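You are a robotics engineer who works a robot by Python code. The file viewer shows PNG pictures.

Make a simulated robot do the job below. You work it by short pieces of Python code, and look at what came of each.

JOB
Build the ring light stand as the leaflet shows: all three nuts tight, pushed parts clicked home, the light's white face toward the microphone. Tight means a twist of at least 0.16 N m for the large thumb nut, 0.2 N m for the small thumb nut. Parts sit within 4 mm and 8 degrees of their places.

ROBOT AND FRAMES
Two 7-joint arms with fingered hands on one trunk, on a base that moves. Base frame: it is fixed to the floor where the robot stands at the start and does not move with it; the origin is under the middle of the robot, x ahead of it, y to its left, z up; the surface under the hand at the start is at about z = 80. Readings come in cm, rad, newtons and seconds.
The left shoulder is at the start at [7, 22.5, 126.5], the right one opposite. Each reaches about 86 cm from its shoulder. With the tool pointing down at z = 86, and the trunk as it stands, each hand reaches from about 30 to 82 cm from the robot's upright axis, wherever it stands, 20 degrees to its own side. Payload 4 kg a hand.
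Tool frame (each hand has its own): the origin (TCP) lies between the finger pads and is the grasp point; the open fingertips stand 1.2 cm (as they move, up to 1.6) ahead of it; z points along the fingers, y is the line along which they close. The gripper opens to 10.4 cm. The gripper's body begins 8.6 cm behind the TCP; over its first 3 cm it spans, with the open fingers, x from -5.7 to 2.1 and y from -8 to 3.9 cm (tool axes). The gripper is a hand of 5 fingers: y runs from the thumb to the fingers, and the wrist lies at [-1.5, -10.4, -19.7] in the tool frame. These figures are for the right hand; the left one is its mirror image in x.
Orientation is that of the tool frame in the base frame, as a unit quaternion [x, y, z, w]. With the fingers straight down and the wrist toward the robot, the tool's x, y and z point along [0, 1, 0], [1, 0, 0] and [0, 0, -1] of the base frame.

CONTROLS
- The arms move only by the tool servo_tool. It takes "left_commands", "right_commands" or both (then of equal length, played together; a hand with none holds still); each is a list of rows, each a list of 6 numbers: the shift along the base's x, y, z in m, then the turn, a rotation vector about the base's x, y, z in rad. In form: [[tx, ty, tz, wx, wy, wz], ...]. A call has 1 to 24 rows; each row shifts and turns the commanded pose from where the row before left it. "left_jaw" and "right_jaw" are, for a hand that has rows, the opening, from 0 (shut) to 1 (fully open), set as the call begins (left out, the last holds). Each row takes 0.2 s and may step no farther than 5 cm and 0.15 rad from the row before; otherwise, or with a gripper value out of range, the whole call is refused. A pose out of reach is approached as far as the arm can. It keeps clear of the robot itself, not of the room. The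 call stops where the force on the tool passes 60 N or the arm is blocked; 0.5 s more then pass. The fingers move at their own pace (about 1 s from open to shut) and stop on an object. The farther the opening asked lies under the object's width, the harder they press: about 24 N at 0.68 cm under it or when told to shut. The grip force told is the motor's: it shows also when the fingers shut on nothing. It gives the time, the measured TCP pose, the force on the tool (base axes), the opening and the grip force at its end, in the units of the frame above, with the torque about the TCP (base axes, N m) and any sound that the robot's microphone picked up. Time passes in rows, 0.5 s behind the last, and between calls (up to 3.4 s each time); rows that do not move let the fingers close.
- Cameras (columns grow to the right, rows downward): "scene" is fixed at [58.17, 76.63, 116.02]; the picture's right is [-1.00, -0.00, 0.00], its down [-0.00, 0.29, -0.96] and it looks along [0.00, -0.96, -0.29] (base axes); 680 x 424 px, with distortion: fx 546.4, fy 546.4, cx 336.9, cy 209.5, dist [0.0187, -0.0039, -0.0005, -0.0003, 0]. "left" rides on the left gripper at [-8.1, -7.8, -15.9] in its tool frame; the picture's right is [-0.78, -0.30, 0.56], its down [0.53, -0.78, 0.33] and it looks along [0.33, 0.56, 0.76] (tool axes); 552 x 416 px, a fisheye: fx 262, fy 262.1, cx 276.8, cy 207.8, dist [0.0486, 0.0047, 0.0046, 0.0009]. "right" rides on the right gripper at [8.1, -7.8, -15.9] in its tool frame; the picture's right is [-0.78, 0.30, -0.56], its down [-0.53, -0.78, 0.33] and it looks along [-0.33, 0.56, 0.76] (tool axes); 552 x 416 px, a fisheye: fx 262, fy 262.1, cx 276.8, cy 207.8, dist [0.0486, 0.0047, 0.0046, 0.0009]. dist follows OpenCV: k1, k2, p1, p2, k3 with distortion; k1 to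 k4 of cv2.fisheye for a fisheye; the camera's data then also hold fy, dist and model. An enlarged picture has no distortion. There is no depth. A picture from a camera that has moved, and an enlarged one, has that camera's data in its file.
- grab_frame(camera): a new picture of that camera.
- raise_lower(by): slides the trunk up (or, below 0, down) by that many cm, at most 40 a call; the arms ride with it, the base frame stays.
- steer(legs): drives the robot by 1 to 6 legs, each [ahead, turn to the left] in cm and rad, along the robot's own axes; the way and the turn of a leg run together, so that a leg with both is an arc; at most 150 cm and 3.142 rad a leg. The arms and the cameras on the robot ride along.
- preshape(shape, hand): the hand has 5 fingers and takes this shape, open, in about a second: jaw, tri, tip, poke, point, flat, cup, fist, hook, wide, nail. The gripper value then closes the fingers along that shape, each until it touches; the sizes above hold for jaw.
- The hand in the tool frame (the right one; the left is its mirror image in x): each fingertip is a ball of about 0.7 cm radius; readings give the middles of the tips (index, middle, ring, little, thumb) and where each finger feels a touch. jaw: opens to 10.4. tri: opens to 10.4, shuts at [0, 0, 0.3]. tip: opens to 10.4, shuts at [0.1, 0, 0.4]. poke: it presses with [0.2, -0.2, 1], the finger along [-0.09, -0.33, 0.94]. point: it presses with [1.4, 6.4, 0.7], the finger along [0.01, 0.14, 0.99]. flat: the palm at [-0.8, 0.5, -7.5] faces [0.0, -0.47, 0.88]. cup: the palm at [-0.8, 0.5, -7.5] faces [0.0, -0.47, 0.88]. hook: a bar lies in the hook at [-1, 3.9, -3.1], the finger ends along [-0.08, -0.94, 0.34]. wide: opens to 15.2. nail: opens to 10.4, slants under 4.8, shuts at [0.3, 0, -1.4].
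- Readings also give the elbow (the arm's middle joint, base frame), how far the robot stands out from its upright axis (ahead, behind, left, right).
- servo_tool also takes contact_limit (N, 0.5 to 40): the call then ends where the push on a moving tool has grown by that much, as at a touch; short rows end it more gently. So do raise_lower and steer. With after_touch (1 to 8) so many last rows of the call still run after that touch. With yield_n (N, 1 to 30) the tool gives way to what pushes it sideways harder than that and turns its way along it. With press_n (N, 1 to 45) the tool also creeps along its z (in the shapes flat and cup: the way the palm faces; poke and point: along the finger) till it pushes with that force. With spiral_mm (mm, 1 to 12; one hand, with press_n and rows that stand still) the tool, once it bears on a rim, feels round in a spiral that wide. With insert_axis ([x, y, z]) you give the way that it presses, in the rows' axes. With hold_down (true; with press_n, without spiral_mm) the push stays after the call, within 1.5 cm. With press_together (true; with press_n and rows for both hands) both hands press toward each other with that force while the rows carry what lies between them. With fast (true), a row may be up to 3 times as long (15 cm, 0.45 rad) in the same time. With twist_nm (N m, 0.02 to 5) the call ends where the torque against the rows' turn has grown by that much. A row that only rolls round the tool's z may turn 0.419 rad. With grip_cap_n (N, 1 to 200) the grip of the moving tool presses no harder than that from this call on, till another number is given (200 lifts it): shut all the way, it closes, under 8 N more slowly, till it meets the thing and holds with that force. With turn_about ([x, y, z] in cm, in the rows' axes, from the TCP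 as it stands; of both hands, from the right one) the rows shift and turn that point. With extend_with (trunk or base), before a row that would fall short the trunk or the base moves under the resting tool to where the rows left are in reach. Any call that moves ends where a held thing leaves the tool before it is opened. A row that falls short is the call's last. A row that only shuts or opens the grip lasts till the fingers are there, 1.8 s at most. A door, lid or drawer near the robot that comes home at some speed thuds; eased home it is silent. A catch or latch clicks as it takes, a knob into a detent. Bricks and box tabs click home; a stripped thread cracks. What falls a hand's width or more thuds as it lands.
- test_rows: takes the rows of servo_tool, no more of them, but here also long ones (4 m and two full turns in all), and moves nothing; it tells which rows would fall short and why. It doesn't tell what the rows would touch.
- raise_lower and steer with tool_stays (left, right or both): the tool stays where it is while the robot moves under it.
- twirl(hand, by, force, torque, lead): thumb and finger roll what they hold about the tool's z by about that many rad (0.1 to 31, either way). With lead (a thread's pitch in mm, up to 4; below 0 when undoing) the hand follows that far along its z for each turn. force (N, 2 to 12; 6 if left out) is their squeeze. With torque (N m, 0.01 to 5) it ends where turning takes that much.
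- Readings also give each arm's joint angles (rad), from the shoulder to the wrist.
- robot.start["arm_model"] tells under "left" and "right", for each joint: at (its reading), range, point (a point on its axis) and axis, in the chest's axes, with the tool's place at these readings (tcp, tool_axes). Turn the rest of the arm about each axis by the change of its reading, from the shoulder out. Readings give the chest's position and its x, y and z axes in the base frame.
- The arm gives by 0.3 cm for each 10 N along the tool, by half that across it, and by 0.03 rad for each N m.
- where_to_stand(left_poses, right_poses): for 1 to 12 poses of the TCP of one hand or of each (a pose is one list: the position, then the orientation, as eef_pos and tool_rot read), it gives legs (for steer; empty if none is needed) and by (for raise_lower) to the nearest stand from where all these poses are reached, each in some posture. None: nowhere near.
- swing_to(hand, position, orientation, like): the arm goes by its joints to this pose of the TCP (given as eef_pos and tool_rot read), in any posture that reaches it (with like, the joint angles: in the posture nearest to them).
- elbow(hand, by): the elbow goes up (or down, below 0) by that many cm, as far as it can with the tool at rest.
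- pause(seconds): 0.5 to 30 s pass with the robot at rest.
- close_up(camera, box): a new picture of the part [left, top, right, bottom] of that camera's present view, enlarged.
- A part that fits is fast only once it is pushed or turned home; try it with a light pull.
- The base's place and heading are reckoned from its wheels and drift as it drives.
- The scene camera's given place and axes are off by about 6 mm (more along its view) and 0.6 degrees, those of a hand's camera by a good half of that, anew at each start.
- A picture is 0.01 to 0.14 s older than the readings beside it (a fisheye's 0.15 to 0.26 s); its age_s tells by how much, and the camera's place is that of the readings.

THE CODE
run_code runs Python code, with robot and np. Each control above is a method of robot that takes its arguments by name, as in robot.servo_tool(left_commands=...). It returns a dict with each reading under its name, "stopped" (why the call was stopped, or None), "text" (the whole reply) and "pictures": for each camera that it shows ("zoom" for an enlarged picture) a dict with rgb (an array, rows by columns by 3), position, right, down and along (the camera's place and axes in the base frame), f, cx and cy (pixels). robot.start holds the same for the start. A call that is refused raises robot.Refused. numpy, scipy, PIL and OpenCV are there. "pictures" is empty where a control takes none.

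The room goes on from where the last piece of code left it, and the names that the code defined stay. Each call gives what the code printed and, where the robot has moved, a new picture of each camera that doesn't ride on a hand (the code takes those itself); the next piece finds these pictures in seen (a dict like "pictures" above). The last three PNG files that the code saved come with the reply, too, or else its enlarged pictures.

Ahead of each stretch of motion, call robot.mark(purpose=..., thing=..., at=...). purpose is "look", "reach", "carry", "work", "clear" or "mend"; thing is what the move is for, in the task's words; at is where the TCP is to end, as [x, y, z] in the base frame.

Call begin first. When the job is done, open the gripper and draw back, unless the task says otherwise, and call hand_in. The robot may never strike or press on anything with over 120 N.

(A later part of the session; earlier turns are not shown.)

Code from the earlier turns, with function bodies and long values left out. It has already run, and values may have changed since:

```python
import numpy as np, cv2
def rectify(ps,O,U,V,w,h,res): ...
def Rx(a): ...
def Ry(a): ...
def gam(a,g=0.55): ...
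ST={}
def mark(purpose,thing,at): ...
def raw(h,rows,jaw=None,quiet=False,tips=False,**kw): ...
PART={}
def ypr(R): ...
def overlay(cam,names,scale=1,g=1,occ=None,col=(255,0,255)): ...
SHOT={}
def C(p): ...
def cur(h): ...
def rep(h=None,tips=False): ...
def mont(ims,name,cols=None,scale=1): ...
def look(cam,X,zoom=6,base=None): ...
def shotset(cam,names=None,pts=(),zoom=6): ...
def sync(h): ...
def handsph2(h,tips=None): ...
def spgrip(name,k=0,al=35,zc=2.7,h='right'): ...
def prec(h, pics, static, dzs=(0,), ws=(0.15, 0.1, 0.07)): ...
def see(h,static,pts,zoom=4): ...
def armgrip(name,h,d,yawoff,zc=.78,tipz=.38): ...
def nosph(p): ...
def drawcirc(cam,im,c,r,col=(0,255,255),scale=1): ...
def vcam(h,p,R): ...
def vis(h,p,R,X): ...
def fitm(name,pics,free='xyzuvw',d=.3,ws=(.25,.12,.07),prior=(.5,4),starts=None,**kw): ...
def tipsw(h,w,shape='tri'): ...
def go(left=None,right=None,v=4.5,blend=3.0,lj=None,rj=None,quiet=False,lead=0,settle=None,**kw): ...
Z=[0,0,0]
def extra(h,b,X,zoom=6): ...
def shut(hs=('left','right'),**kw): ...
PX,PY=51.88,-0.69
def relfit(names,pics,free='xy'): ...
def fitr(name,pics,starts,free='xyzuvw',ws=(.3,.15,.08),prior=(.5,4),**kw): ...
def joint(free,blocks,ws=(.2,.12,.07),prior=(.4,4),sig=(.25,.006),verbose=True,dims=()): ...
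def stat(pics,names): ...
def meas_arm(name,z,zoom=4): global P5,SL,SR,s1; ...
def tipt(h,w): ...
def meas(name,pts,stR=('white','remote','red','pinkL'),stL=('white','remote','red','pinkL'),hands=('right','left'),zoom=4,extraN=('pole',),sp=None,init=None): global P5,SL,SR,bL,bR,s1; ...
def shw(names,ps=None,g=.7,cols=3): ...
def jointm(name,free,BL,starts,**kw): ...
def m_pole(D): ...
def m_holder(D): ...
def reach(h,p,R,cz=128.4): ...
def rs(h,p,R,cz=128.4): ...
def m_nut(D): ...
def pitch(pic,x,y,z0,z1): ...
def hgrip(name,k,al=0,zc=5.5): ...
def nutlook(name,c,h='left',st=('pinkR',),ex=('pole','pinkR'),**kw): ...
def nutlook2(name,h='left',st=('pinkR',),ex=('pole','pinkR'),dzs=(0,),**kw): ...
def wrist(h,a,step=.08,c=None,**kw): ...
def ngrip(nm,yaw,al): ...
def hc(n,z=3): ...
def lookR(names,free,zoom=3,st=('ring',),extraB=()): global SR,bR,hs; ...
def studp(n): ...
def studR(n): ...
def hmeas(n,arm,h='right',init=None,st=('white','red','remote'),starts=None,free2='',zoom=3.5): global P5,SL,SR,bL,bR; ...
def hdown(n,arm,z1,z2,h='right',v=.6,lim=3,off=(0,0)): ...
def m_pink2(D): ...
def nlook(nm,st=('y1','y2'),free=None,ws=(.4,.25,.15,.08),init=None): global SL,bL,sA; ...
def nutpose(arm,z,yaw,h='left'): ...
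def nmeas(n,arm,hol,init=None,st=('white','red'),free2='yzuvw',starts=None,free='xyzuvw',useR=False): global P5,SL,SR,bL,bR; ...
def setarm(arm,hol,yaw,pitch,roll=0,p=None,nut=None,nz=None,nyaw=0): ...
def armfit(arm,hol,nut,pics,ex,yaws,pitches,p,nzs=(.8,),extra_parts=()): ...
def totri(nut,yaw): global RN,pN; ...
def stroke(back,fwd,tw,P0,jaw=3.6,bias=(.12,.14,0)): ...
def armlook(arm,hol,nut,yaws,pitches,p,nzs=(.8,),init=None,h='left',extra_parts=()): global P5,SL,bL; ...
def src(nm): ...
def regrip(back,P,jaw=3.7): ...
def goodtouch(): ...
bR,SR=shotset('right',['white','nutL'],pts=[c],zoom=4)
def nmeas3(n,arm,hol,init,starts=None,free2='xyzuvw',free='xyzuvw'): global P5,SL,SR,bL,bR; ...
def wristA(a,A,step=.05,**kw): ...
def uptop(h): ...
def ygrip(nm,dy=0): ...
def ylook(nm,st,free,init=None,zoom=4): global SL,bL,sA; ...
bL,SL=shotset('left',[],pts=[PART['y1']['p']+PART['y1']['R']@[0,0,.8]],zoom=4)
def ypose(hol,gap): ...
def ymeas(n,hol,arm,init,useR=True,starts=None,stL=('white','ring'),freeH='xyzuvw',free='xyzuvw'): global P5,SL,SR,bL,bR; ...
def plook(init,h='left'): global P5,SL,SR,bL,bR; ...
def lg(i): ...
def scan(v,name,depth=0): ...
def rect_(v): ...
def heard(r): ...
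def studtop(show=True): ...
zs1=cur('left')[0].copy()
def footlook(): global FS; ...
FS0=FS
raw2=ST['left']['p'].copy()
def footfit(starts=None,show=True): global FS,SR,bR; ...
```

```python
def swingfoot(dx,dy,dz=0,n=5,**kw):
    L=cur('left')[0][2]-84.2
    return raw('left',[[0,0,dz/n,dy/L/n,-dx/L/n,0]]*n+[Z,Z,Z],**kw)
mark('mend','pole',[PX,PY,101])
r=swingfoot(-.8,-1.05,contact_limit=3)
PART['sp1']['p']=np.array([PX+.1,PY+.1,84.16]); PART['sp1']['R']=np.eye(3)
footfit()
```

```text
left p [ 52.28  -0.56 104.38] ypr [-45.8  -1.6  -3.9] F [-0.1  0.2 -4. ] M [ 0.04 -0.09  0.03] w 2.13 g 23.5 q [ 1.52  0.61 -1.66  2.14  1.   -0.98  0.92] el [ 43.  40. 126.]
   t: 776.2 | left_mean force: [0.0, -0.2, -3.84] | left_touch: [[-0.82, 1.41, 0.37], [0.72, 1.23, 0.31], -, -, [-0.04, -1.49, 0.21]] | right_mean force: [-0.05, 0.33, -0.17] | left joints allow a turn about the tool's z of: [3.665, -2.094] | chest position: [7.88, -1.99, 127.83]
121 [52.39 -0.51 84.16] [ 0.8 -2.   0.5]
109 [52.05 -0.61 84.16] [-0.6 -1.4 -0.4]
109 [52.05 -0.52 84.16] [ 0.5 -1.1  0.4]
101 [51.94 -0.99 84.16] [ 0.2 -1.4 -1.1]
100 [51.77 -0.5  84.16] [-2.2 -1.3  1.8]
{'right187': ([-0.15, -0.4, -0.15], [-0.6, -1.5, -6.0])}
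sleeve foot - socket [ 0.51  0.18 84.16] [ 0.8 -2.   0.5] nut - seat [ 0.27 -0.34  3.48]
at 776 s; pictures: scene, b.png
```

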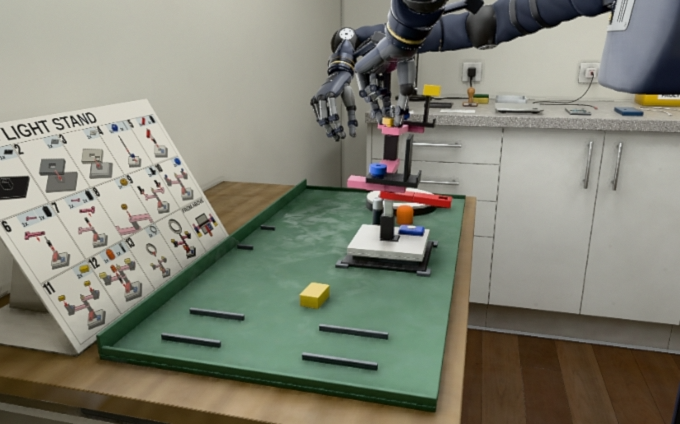

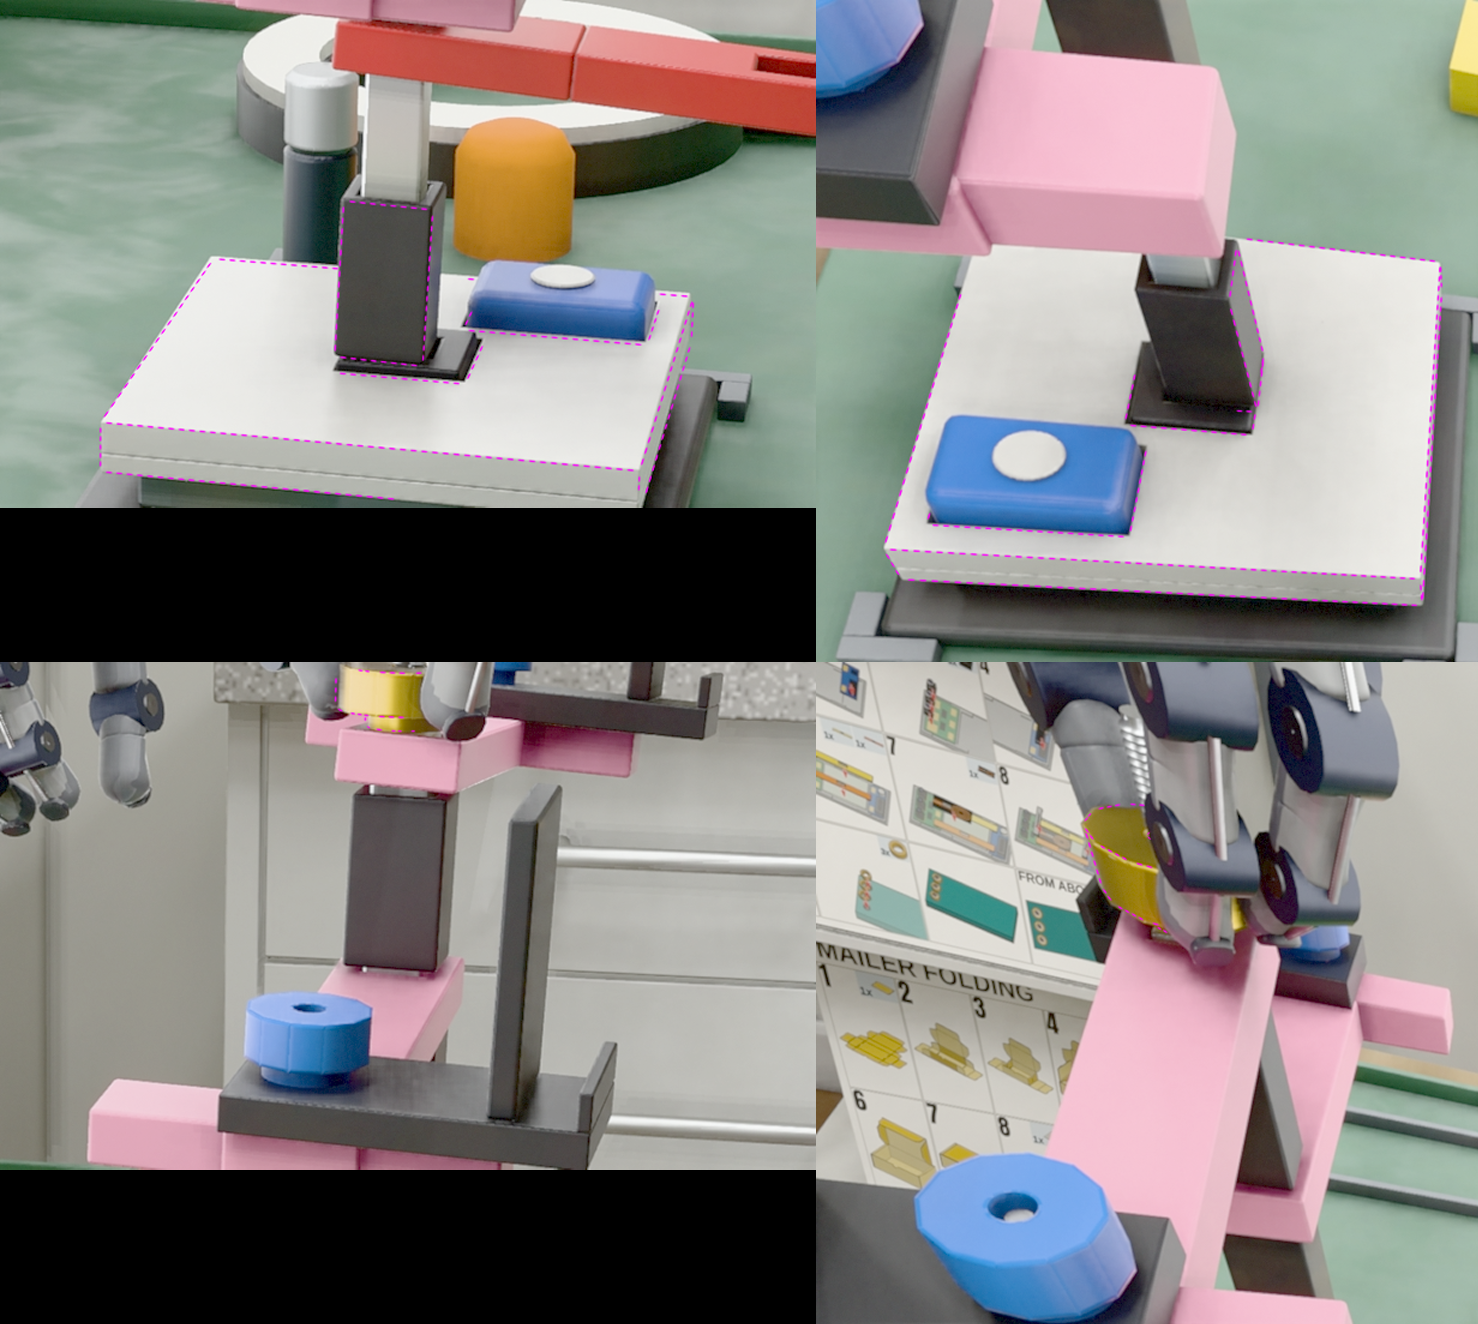

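```python
L=cur('left')[0][2]-84.2
r=raw('left',[[-.05,0,-.03,-.1/L/4,.3/L/4,0]]*4+[Z,Z,Z],contact_limit=3)
PART['sp1']['p']=np.array([PX+.1,PY+.1,84.16]); PART['sp1']['R']=np.eye(3)
footfit(show=False)
def cmpfoot():
    A_=[gam(rectify([C(p)],[PX+2.5,PY+.67,90.5],[-1,0,0],[0,0,-1],5,7.5,90),.6) for p in (FS0[0],FS[0])]
    q=dict(FS0[1]); q['shot']=FS[1]['shot']
    B_=[gam(rectify([C(p)],[PX-2.5,PY+3,84.16],[1,0,0],[0,-1,0],5,5.5,90),.4) for p in (q,FS[1])]
    for im in A_:
        for x in (-.675,.675): cv2.line(im,(int((2.5+x)*90),0),(int((2.5+x)*90),60),(255,0,255),1)
    mont(A_+B_,'a.png',4)
cmpfoot()
```

```text
left p [ 51.9   -0.62 104.33] ypr [-45.8  -1.3  -4.6] F [ 1.8 -0.1 -3.4] M [ 0.03 -0.07 -0.01] w 2.13 g 23.6 q [ 1.52  0.62 -1.66  2.14  1.01 -0.98  0.92] el [ 43.  40. 126.]
   t: 777.8 | left_mean force: [0.22, -0.29, -4.0] | left_touch: [[-0.77, 1.39, 0.32], [0.6, 1.31, 0.27], -, -, [0.01, -1.51, 0.16]] | right_mean force: [-0.44, -0.04, -0.22] | left joints allow a turn about the tool's z of: [3.665, -2.269] | chest position: [7.88, -1.99, 127.83]
122 [52.22 -0.2  84.16] [ 0.9 -2.3  3. ]
122 [52.22 -0.22 84.16] [ 0.9 -2.4  2.8]
112 [52.35 -0.73 84.16] [ 1.6 -2.7  0.4]
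111 [52.16 -0.99 84.16] [ 1.6  1.5 -0.7]
104 [51.9  -0.51 84.16] [-3.9 -2.   3.2]
{'right188': ([-0.13, -0.39, -0.15], [-0.5, -1.1, -6.1])}
sleeve foot - socket [ 0.34  0.49 84.16] [ 0.9 -2.3  3. ] nut - seat [ 0.26 -0.22  3.35]
at 778 s; pictures: scene, a.png
```

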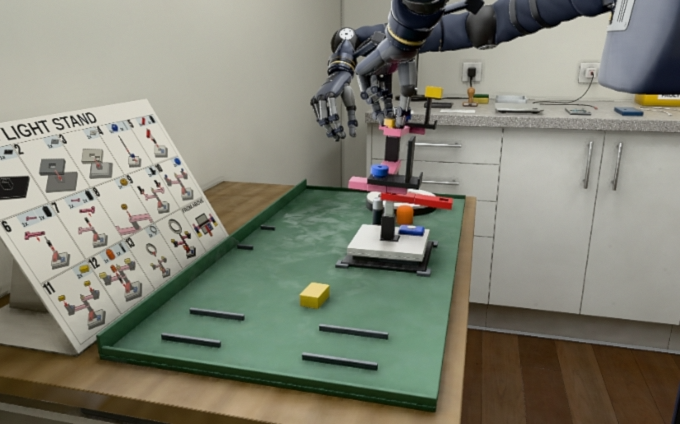

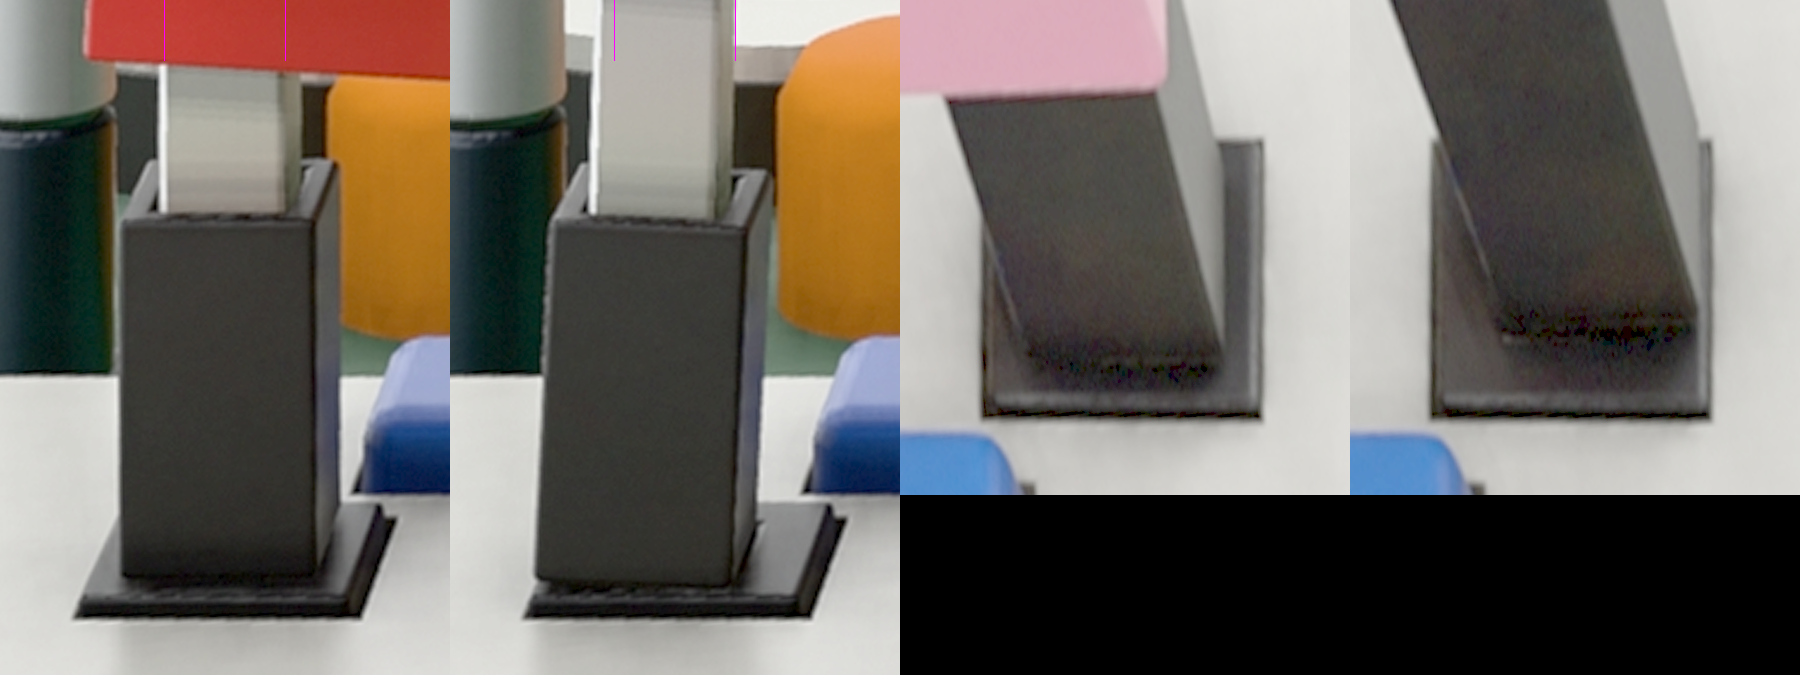

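```python
n=9; L=cur('left')[0][2]-84.3
r=raw('left',[[1.25/n,1.15/n,-.28/n,-1.45/L/n,1.55/L/n,0]]*n+[Z,Z,Z],contact_limit=3)
PART['sp1']['p']=np.array([PX+.1,PY+.1,84.16]); PART['sp1']['R']=Rx(-1)@Ry(1); PART['nutL']['p']=cur('left')[0]-[.23,.17,1.0]
footfit(show=False); cmpfoot()
```

```text
left p [ 53.38   0.42 103.91] ypr [-45.5  -1.  -10.5] F [ 0.1 -0.1 -3.6] M [ 0.04 -0.05  0.  ] w 2.11 g 24.0 q [ 1.52  0.68 -1.66  2.08  1.16 -0.86  0.8 ] el [ 42.  42. 126.]
   t: 780.4 | left_mean force: [0.24, -0.31, -3.76] | left_touch: [[-0.79, 1.36, 0.42], [0.56, 1.3, 0.3], -, -, [-0.04, -1.45, 0.26]] | right_mean force: [0.3, 0.17, -0.03] | left joints allow a turn about the tool's z of: [3.491, -2.967] | chest position: [7.98, -1.83, 127.6]
128 [52.35 -0.36 84.16] [0.8 0.5 0.7]
112 [52.04 -0.53 84.16] [-1.   0.5  0.6]
111 [51.91 -0.84 84.16] [-6.1  1.7  0.4]
109 [52.07 -0.57 84.16] [ 0.4  0.5 -0.8]
106 [52.03 -1.   84.16] [-0.   0.1 -1.4]
{'right189': ([-0.15, -0.39, -0.15], [-0.5, -1.5, -5.9])}
sleeve foot - socket [ 0.47  0.33 84.16] [0.8 0.5 0.7] nut - seat [1.09 1.09 2.95]
at 780 s; pictures: scene, a.png
```

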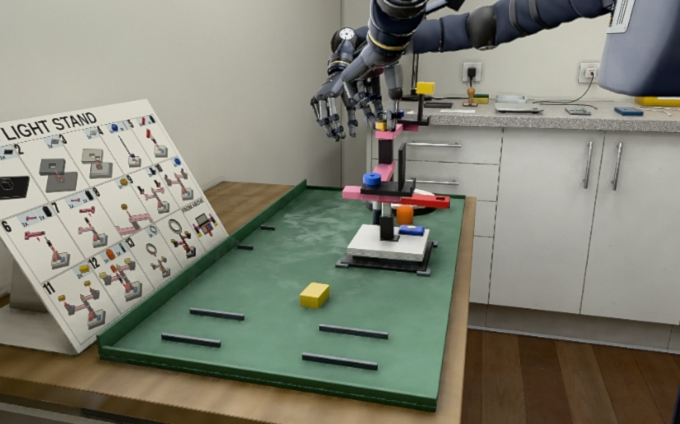

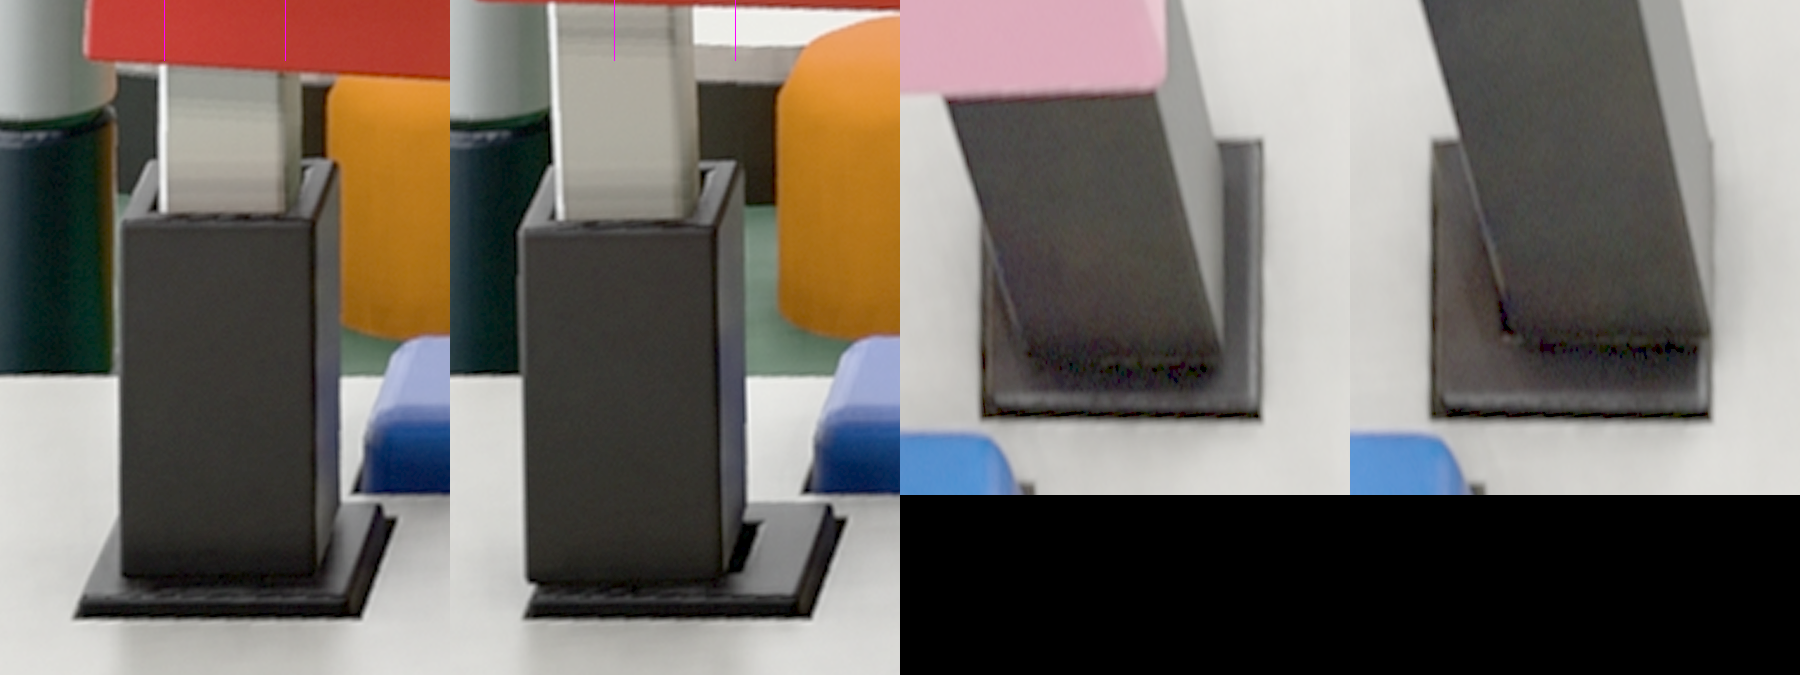

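```python
r=swingfoot(-.55,-.38,contact_limit=3)
PART['sp1']['p']=np.array([PX+.1,PY+.1,84.16]); PART['sp1']['R']=np.eye(3)
footfit(show=False); cmpfoot()
```

```text
left p [ 53.3    0.44 104.11] ypr [-45.6  -0.6 -12.9] F [-0.5 -0.2 -4.9] M [ 0.03 -0.04 -0.01] w 2.12 g 24.4 q [ 1.51  0.69 -1.66  2.06  1.22 -0.83  0.76] el [ 41.  42. 126.]
   t: 782.2 | left_mean force: [0.34, 0.09, -3.66] | left_touch: [[-0.77, 1.39, 0.34], [0.62, 1.29, 0.33], -, -, [-0.06, -1.49, 0.3]] | right_mean force: [0.1, -0.38, 0.06] | left joints allow a turn about the tool's z of: [3.316, -2.443] | chest position: [7.97, -1.84, 127.6]
123 [51.87 -0.4  84.16] [0.5 2.4 1.1]
123 [51.87 -0.4  84.16] [0.5 2.4 1.1]
123 [51.87 -0.38 84.16] [0.6 2.5 1.5]
122 [51.92 -0.63 84.16] [0.7 2.1 0.6]
121 [52.02 -1.   84.16] [ 0.7  1.3 -1.7]
{'right190': ([-0.13, -0.37, -0.16], [-0.4, -0.9, -6.0])}
sleeve foot - socket [-0.01  0.29 84.16] [0.5 2.4 1.1] nut - seat [1.06 1.08 3.02]
at 782 s; pictures: scene, a.png
```

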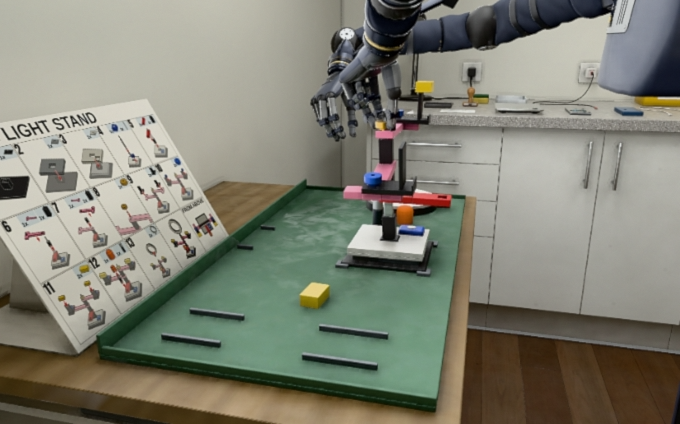

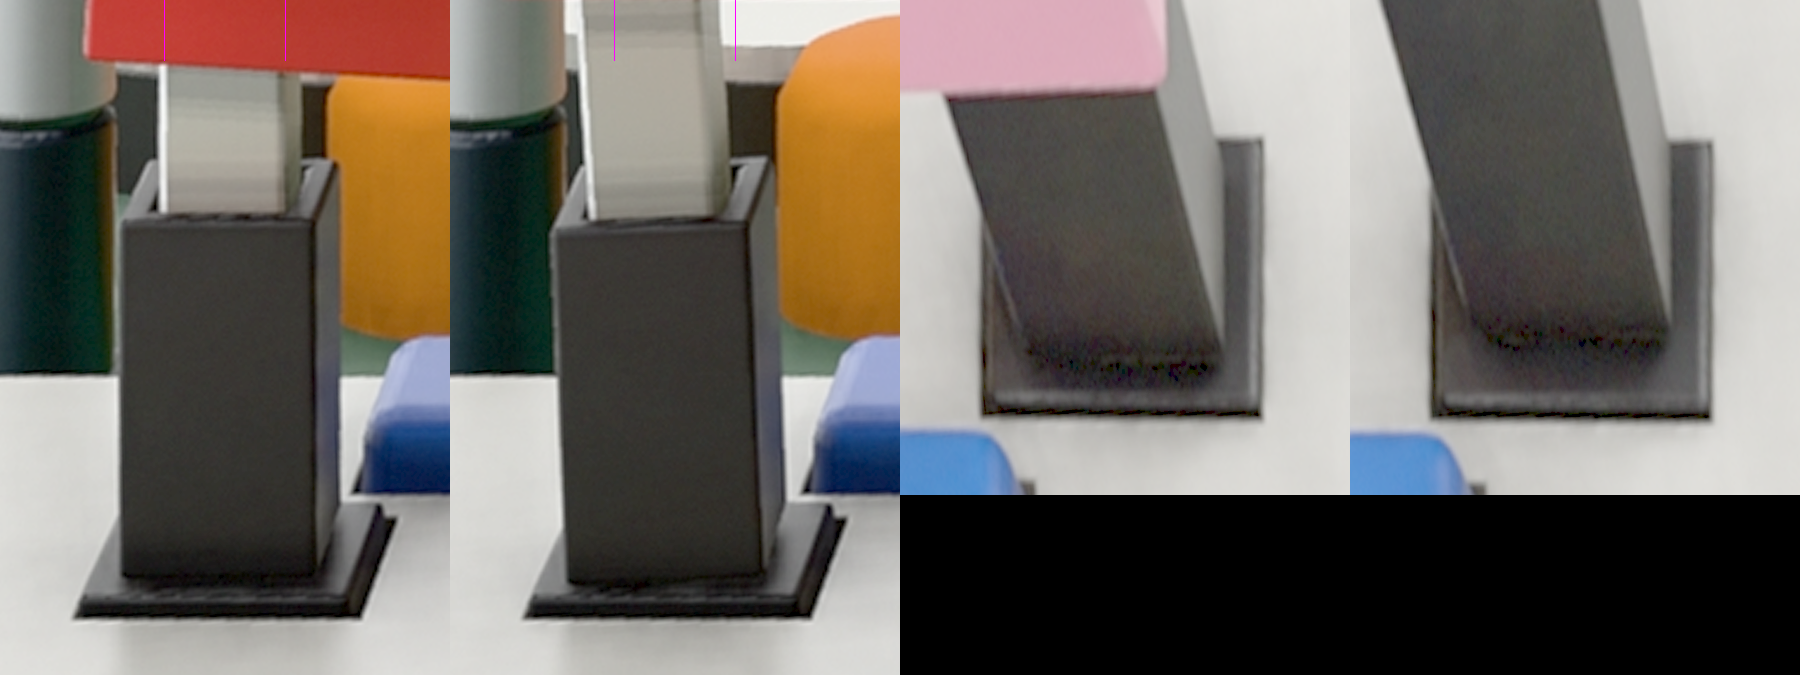

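```python
r=swingfoot(.06,-.27,n=3,contact_limit=3)
PART['sp1']['p']=np.array([PX,PY+.1,84.16]); PART['sp1']['R']=Ry(2)
footfit(show=False); cmpfoot()
```

```text
left p [ 53.15   0.55 103.96] ypr [-45.7  -1.6 -13.3] F [-1.  -0.1 -3.8] M [ 0.02 -0.05  0.01] w 2.12 g 24.3 q [ 1.5   0.7  -1.65  2.07  1.2  -0.82  0.77] el [ 42.  43. 125.]
   t: 783.6 | left_mean force: [0.06, -0.14, -3.45] | left_touch: [[-0.76, 1.4, 0.37], [0.6, 1.26, 0.21], -, -, [-0.13, -1.5, 0.31]] | right_mean force: [0.05, 0.2, 0.14] | left joints allow a turn about the tool's z of: [3.316, -2.443] | chest position: [7.98, -1.82, 127.6]
129 [52.11 -0.51 84.16] [1.3 1.1 1.4]
127 [52.1  -0.52 84.16] [0.7 1.7 1.2]
126 [52.12 -0.69 84.16] [ 0.8  1.6 -0.2]
110 [51.76 -0.68 84.16] [-1.1  1.5  0.1]
108 [51.77 -1.01 84.16] [ 1.9  2.1 -1. ]
{'right191': ([-0.15, -0.41, -0.15], [-0.6, -2.0, -5.8])}
sleeve foot - socket [ 0.23  0.18 84.16] [1.3 1.1 1.4] nut - seat [1.   1.22 3.  ]
at 784 s; pictures: scene, a.png
```

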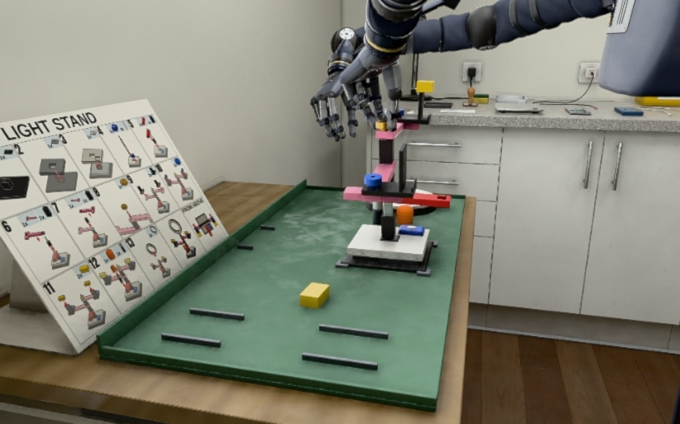

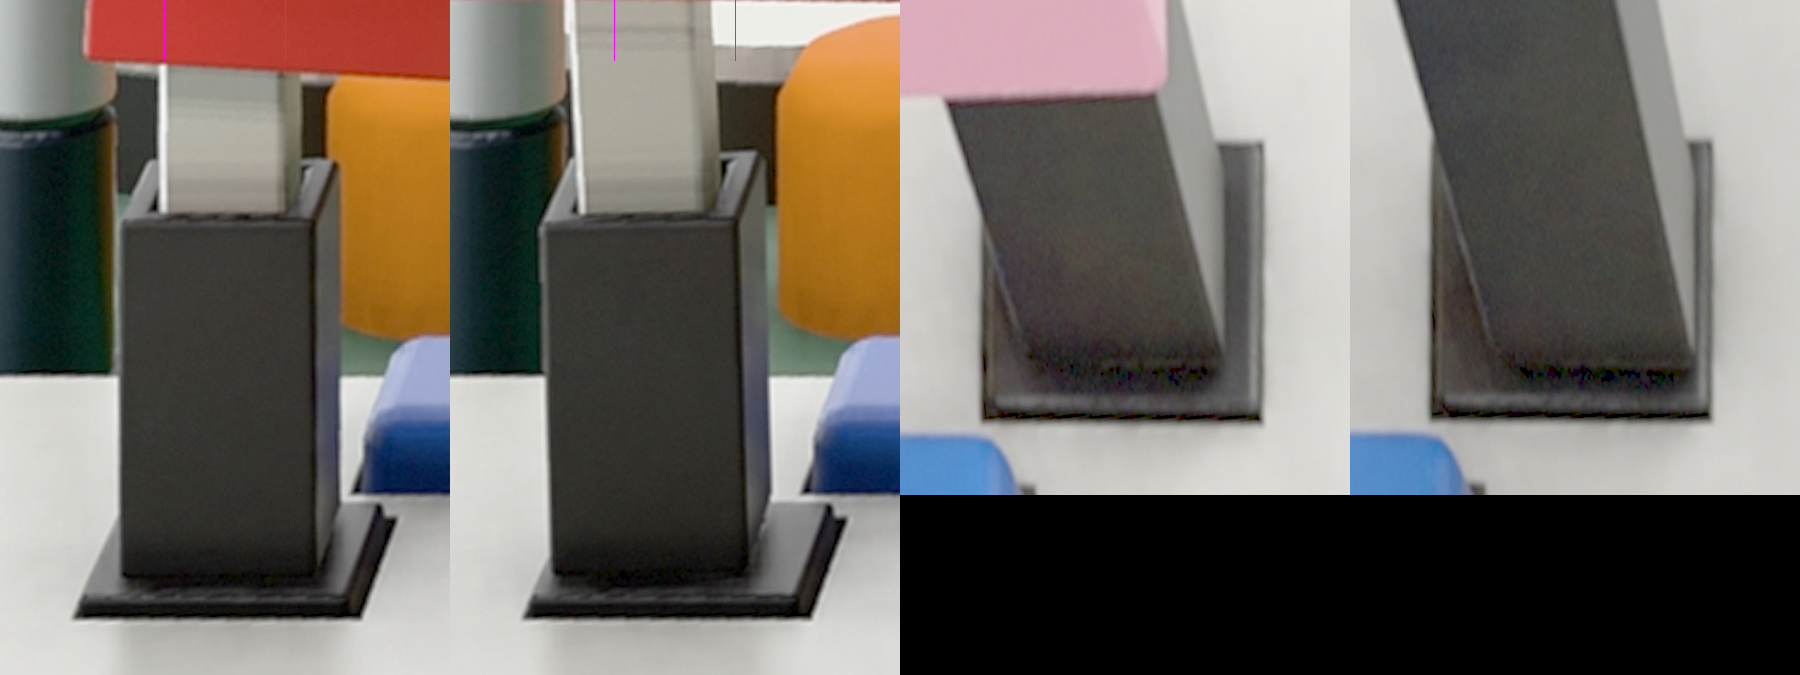

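```python
L=cur('left')[0][2]-84.3; zz=ST['left']['p'][2]
r=raw('left',[[0,0,0,0,.11/L,0]]*2+[Z,Z]+[[-.006,-.006,-.12]]*8+[Z],contact_limit=2.5); print('sunk',round(zz-ST['left']['p'][2],2))
PART['sp1']['p']=np.array([PX,PY,84.16]); PART['sp1']['R']=Ry(1); PART['nutL']['p']=cur('left')[0]-[.23,.17,1.0]
footfit(show=False); cmpfoot()
```

```text
left p [ 53.2    0.41 102.94] ypr [-45.6  -1.3 -13.5] F [-0.3  0.  -3. ] M [ 0.03 -0.04  0.02] w 2.12 g 24.1 q [ 1.48  0.7  -1.66  2.06  1.19 -0.81  0.77] el [ 41.  42. 125.]
   t: 786.4 | left_touch: [[-0.79, 1.42, 0.4], [0.61, 1.3, 0.28], -, -, [-0.06, -1.5, 0.2]] | left joints allow a turn about the tool's z of: [3.316, -2.443] | chest position: [7.98, -1.83, 127.6]
sunk 1.02
125 [51.93 -0.49 84.16] [0.9 1.8 1.3]
125 [51.93 -0.49 84.16] [0.9 1.8 1.3]
125 [51.93 -0.47 84.16] [0.9 1.8 1.5]
111 [52.01 -0.98 84.16] [0.7 2.4 0.1]
109 [51.59 -0.51 84.16] [-1.   1.8  1.3]
{'right192': ([-0.14, -0.38, -0.14], [-0.7, -1.4, -5.8])}
sleeve foot - socket [ 0.05  0.2  84.16] [0.9 1.8 1.3] nut - seat [1.1  1.07 2.05]
at 786 s; pictures: scene, a.png
```

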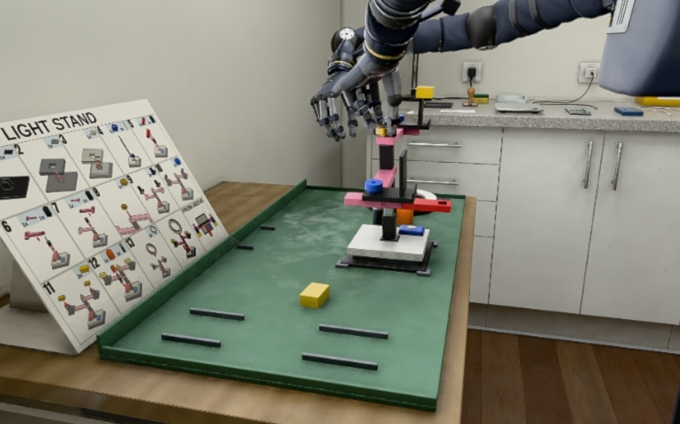

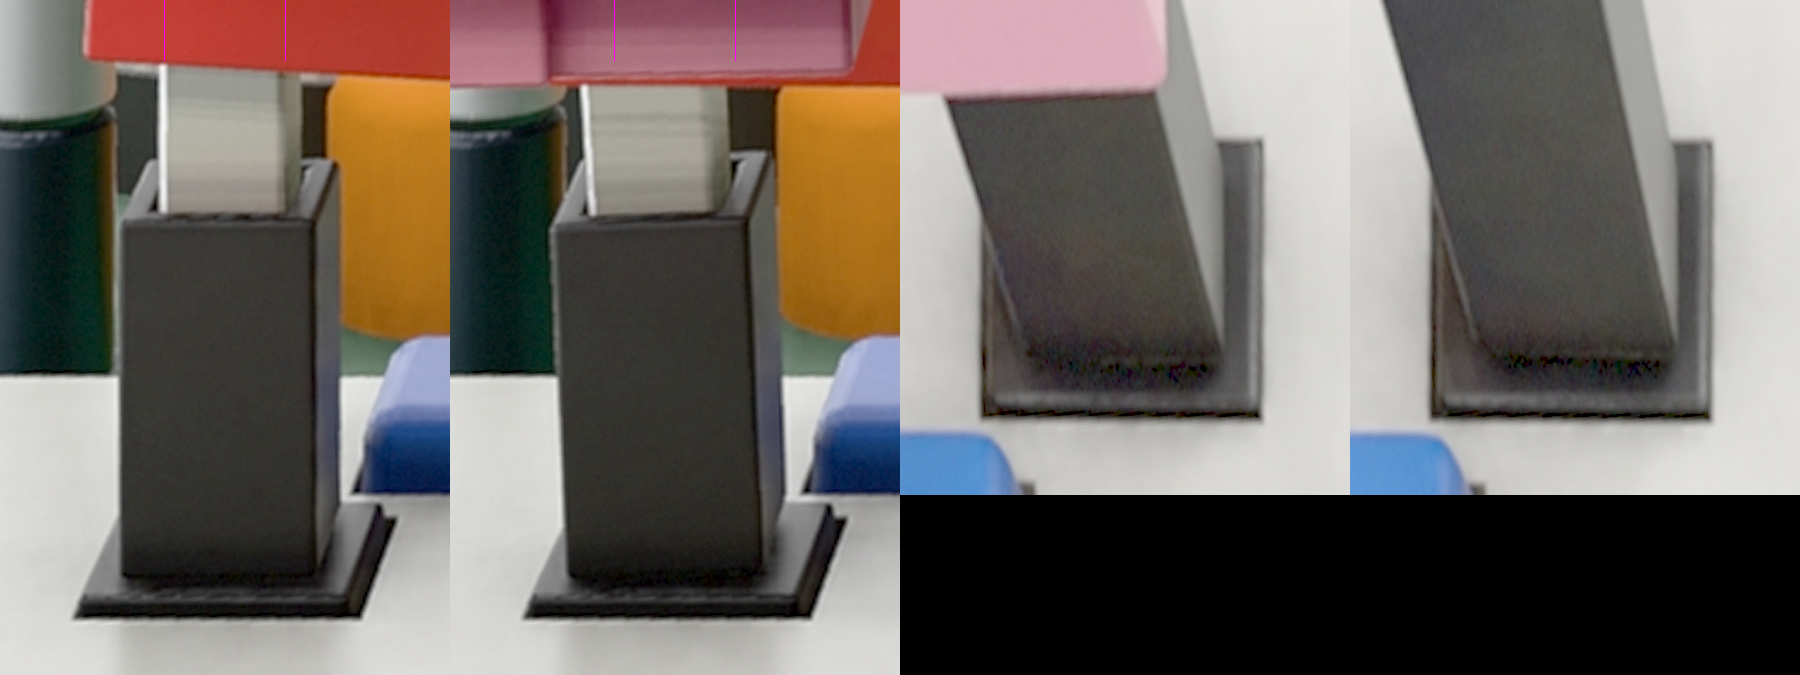

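```python
L=cur('left')[0][2]-83.5; n=7
rows=[[-1.12/n,-1.05/n,-.7/n,1.2/L/n,-1.25/L/n,0]]*n+[[0,0,-.22]]*4+[Z]
r=raw('left',rows,contact_limit=6); print((cur('left')[0]-zs1).round(2))
if not r['stopped']:
    r=raw('left',[[0,0,-.11]]*14+[Z],tips=True,contact_limit=20); print((cur('left')[0]-zs1).round(2))
studtop()
```

```text
left p [ 52.    -0.63 101.41] ypr [-45.6  -1.4  -8.5] F [ 0.4 -0.2 -3.4] M [ 0.04 -0.03  0.02] w 2.07 g 24.1 q [ 1.46  0.64 -1.68  2.1   1.   -0.89  0.9 ] el [ 42.  40. 124.]
   t: 789.1 | left_touch: [[-0.84, 1.39, 0.38], [0.64, 1.17, 0.32], -, -, [-0.14, -1.45, 0.36]] | left joints allow a turn about the tool's z of: [3.491, -2.269] | chest position: [7.97, -1.82, 127.6]
[-0.27  0.17  0.68]
left p [ 51.99  -0.67 100.65] ypr [-45.7  -1.9  -8.5] F [-0.2 -0.3 12.8] M [0.03 0.02 0.02] w 2.16 g 23.8 q [ 1.44  0.64 -1.7   2.1   0.97 -0.86  0.9 ] el [ 42.  40. 124.]
  tips [[-0.97, 1.82, 0.38], [0.96, 1.59, 0.17], [2.53, -0.42, -6.65], [3.75, -0.48, -7.01], [-0.04, -1.92, 0.22]]
   t: 792.4 | left_touch: [[-0.85, 1.47, 0.44], [0.53, 1.23, 0.38], -, -, [-0.11, -1.48, 0.33]] | left joints allow a turn about the tool's z of: [3.491, -2.269] | chest position: [7.73, -1.96, 127.62]
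[-0.28  0.13 -0.08]
at 792 s; pictures: scene, a.png
```

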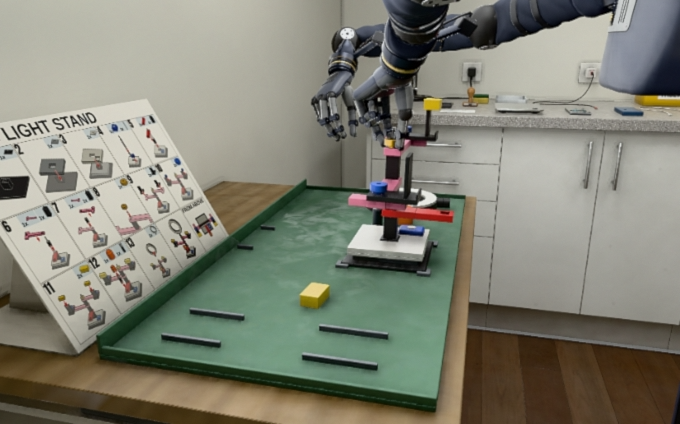

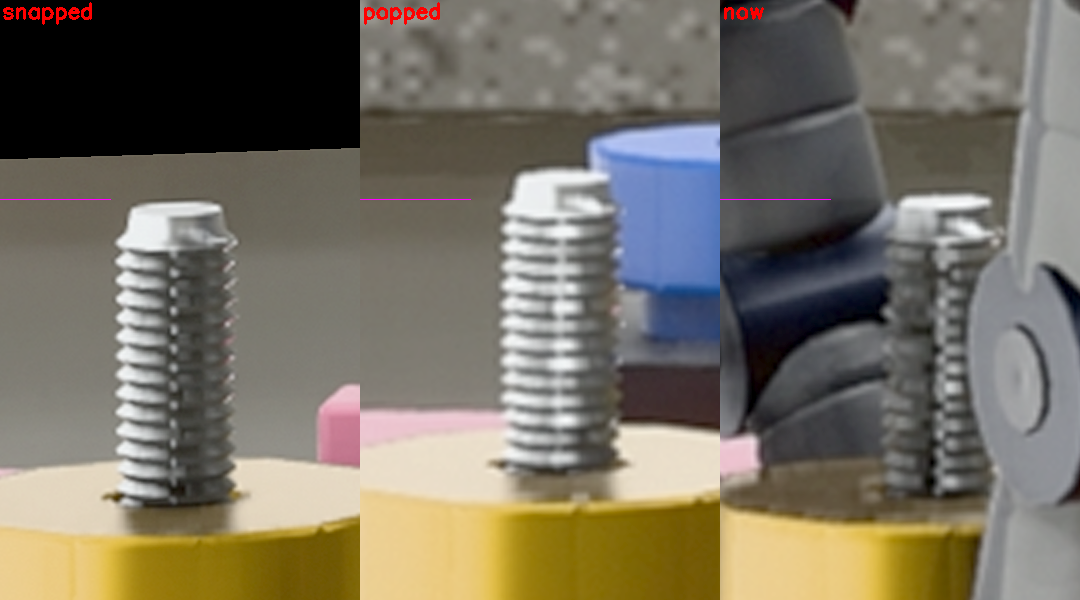

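```python
r=raw('left',[[.04,.01,-.08]]*4+[Z],tips=True); print((cur('left')[0]-zs1).round(2))
PART['nutL']['p']=np.array([51.8,-.75,99.9]); PART['sp1']['p']=np.array([PX,PY,84.16]); PART['sp1']['R']=np.eye(3)
v1=studtop()
a=look('scene',[PX,PY,87],6); b=look('scene',[PX,PY,96.5],6); mont([gam(p['rgb'],.5) for p in (a,b)],'b.png',2,scale=1.35)
```

```text
left p [ 52.2   -0.67 100.62] ypr [-45.7  -2.   -8.5] F [ 0.2  0.3 18.5] M [ 0.06  0.04 -0.02] w 2.15 g 23.7 q [ 1.44  0.64 -1.7   2.09  0.97 -0.86  0.9 ] el [ 42.  41. 124.]
  tips [[-0.97, 1.82, 0.38], [0.96, 1.59, 0.17], [2.53, -0.42, -6.65], [3.75, -0.48, -7.01], [-0.04, -1.92, 0.22]]
   t: 793.5 | left_touch: [[-0.92, 1.38, 0.41], [0.61, 1.13, 0.24], -, -, [-0.09, -1.51, 0.26]] | left joints allow a turn about the tool's z of: [3.491, -2.269] | chest position: [7.66, -1.81, 127.8]
[-0.07  0.13 -0.11]
at 794 s; pictures: scene, a.png, b.png
```

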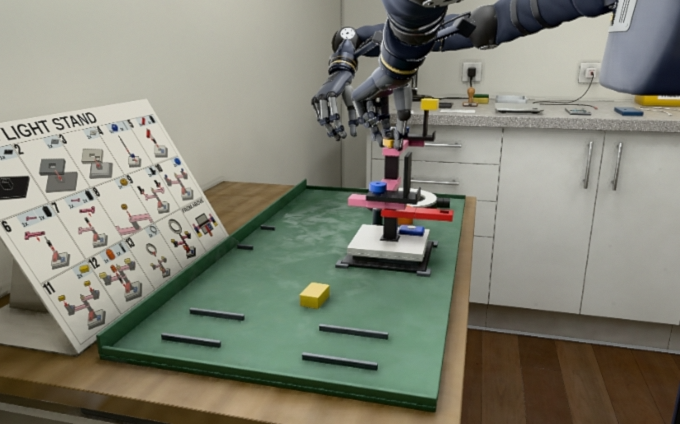

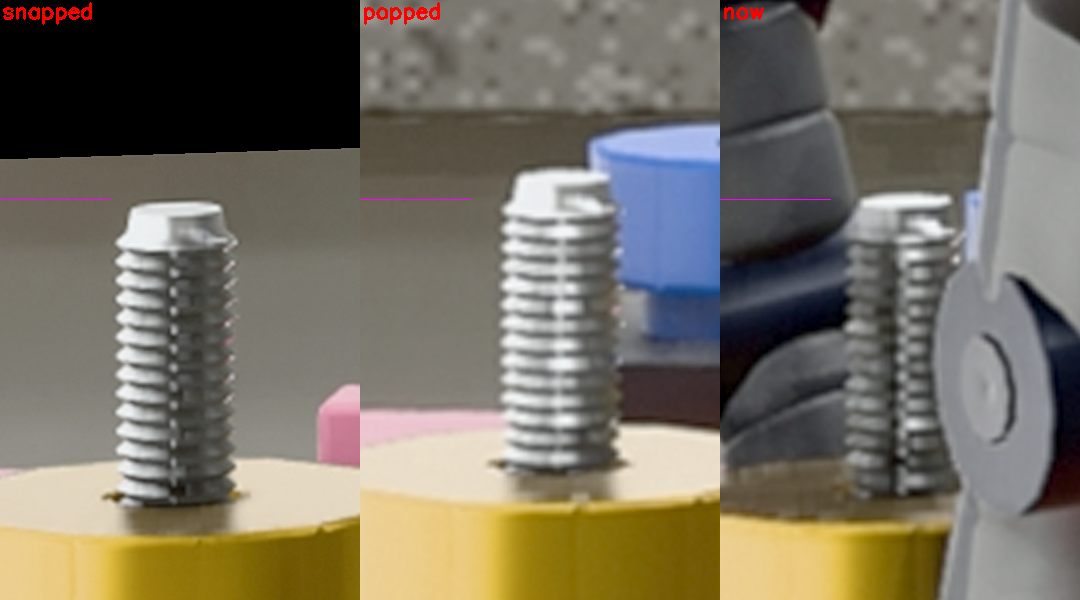

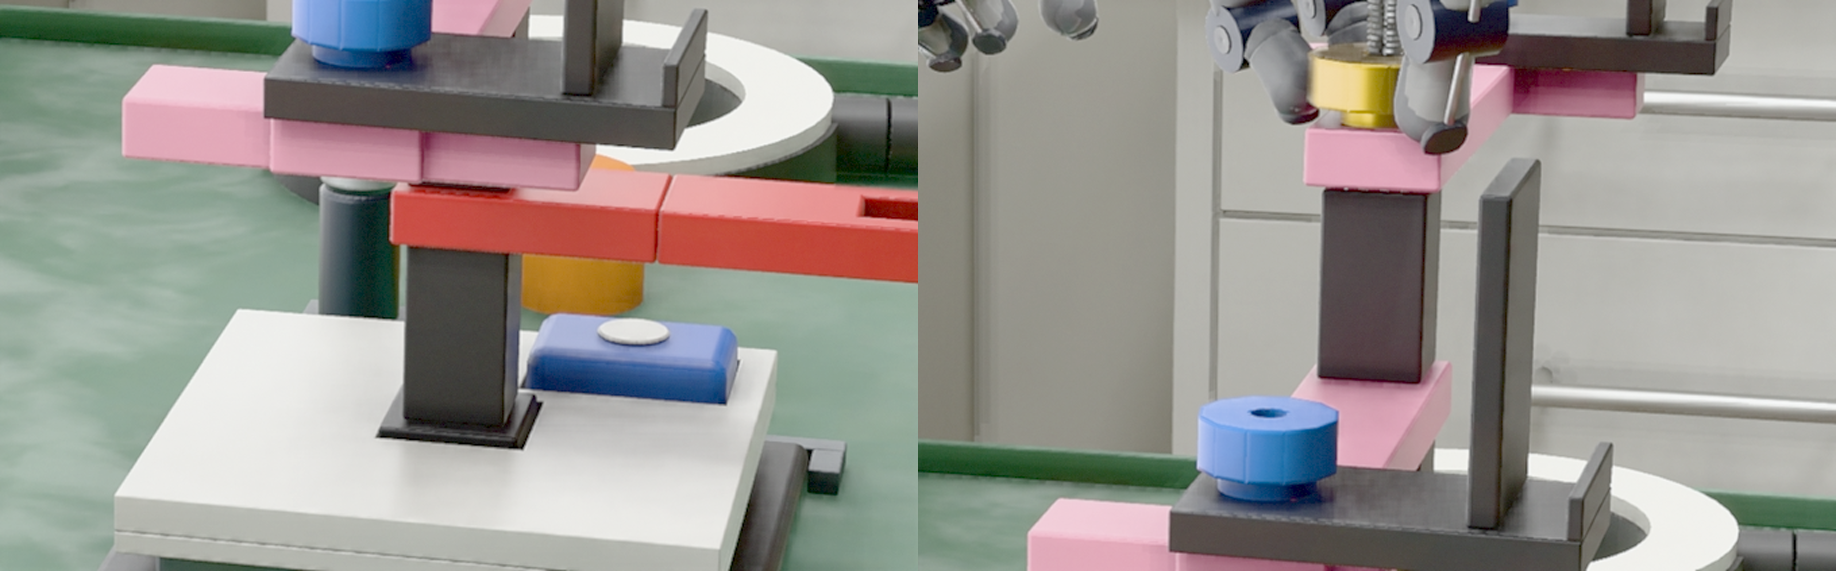

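```python
r=raw('left',[[0,0,.2]]*5+[Z],quiet=True); print('F',ST['left']['F'].round(1),heard(r))
r=raw('left',[Z,Z],jaw=4.2/10.4,quiet=True); print('F',ST['left']['F'].round(1),heard(r))
v2=studtop(); plook(SHOT[bL['shot']]); rep('left',True)
```

```text
F [1.2 0.1 2.6] []
F [-0.3 -0.2 -0.3] []
nutL [51.719 -1.036 99.923] [13.21  0.    0.  ]
score 171 {'left193': ([0.1, -0.07, -0.2], [-2.9, -0.1, -9.0]), 'right194': ([-0.02, -0.39, -0.16], [-0.2, 1.0, -4.1])} {}
err left [ 0.08 -0.2  -0.2 ] [-2.9 -0.1 -9. ]
nut z rise 0.02 tcp-nut [0.34 0.43 0.86]
left p [ 52.06  -0.61 100.78] ypr [-45.7  -1.4  -8.6] F [-0.3 -0.2 -0.3] M [0.01 0.02 0.  ] w 4.23 g 0.1 q [ 1.45  0.64 -1.69  2.09  0.99 -0.87  0.89] el [ 42.  41. 124.]
  tips [[-0.95, 2.83, 0.39], [0.78, 2.83, 0.4], [2.43, -0.83, -5.54], [3.76, -0.79, -6.25], [0.01, -2.89, 0.21]]
   t: 797.1 | left_mean force: [-0.14, -0.34, 0.48] | right_mean force: [-0.28, 0.26, -0.08] | left joints allow a turn about the tool's z of: [3.491, -2.269] | chest position: [7.89, -1.91, 127.61]
at 797 s; pictures: scene, a.png, b.png
```

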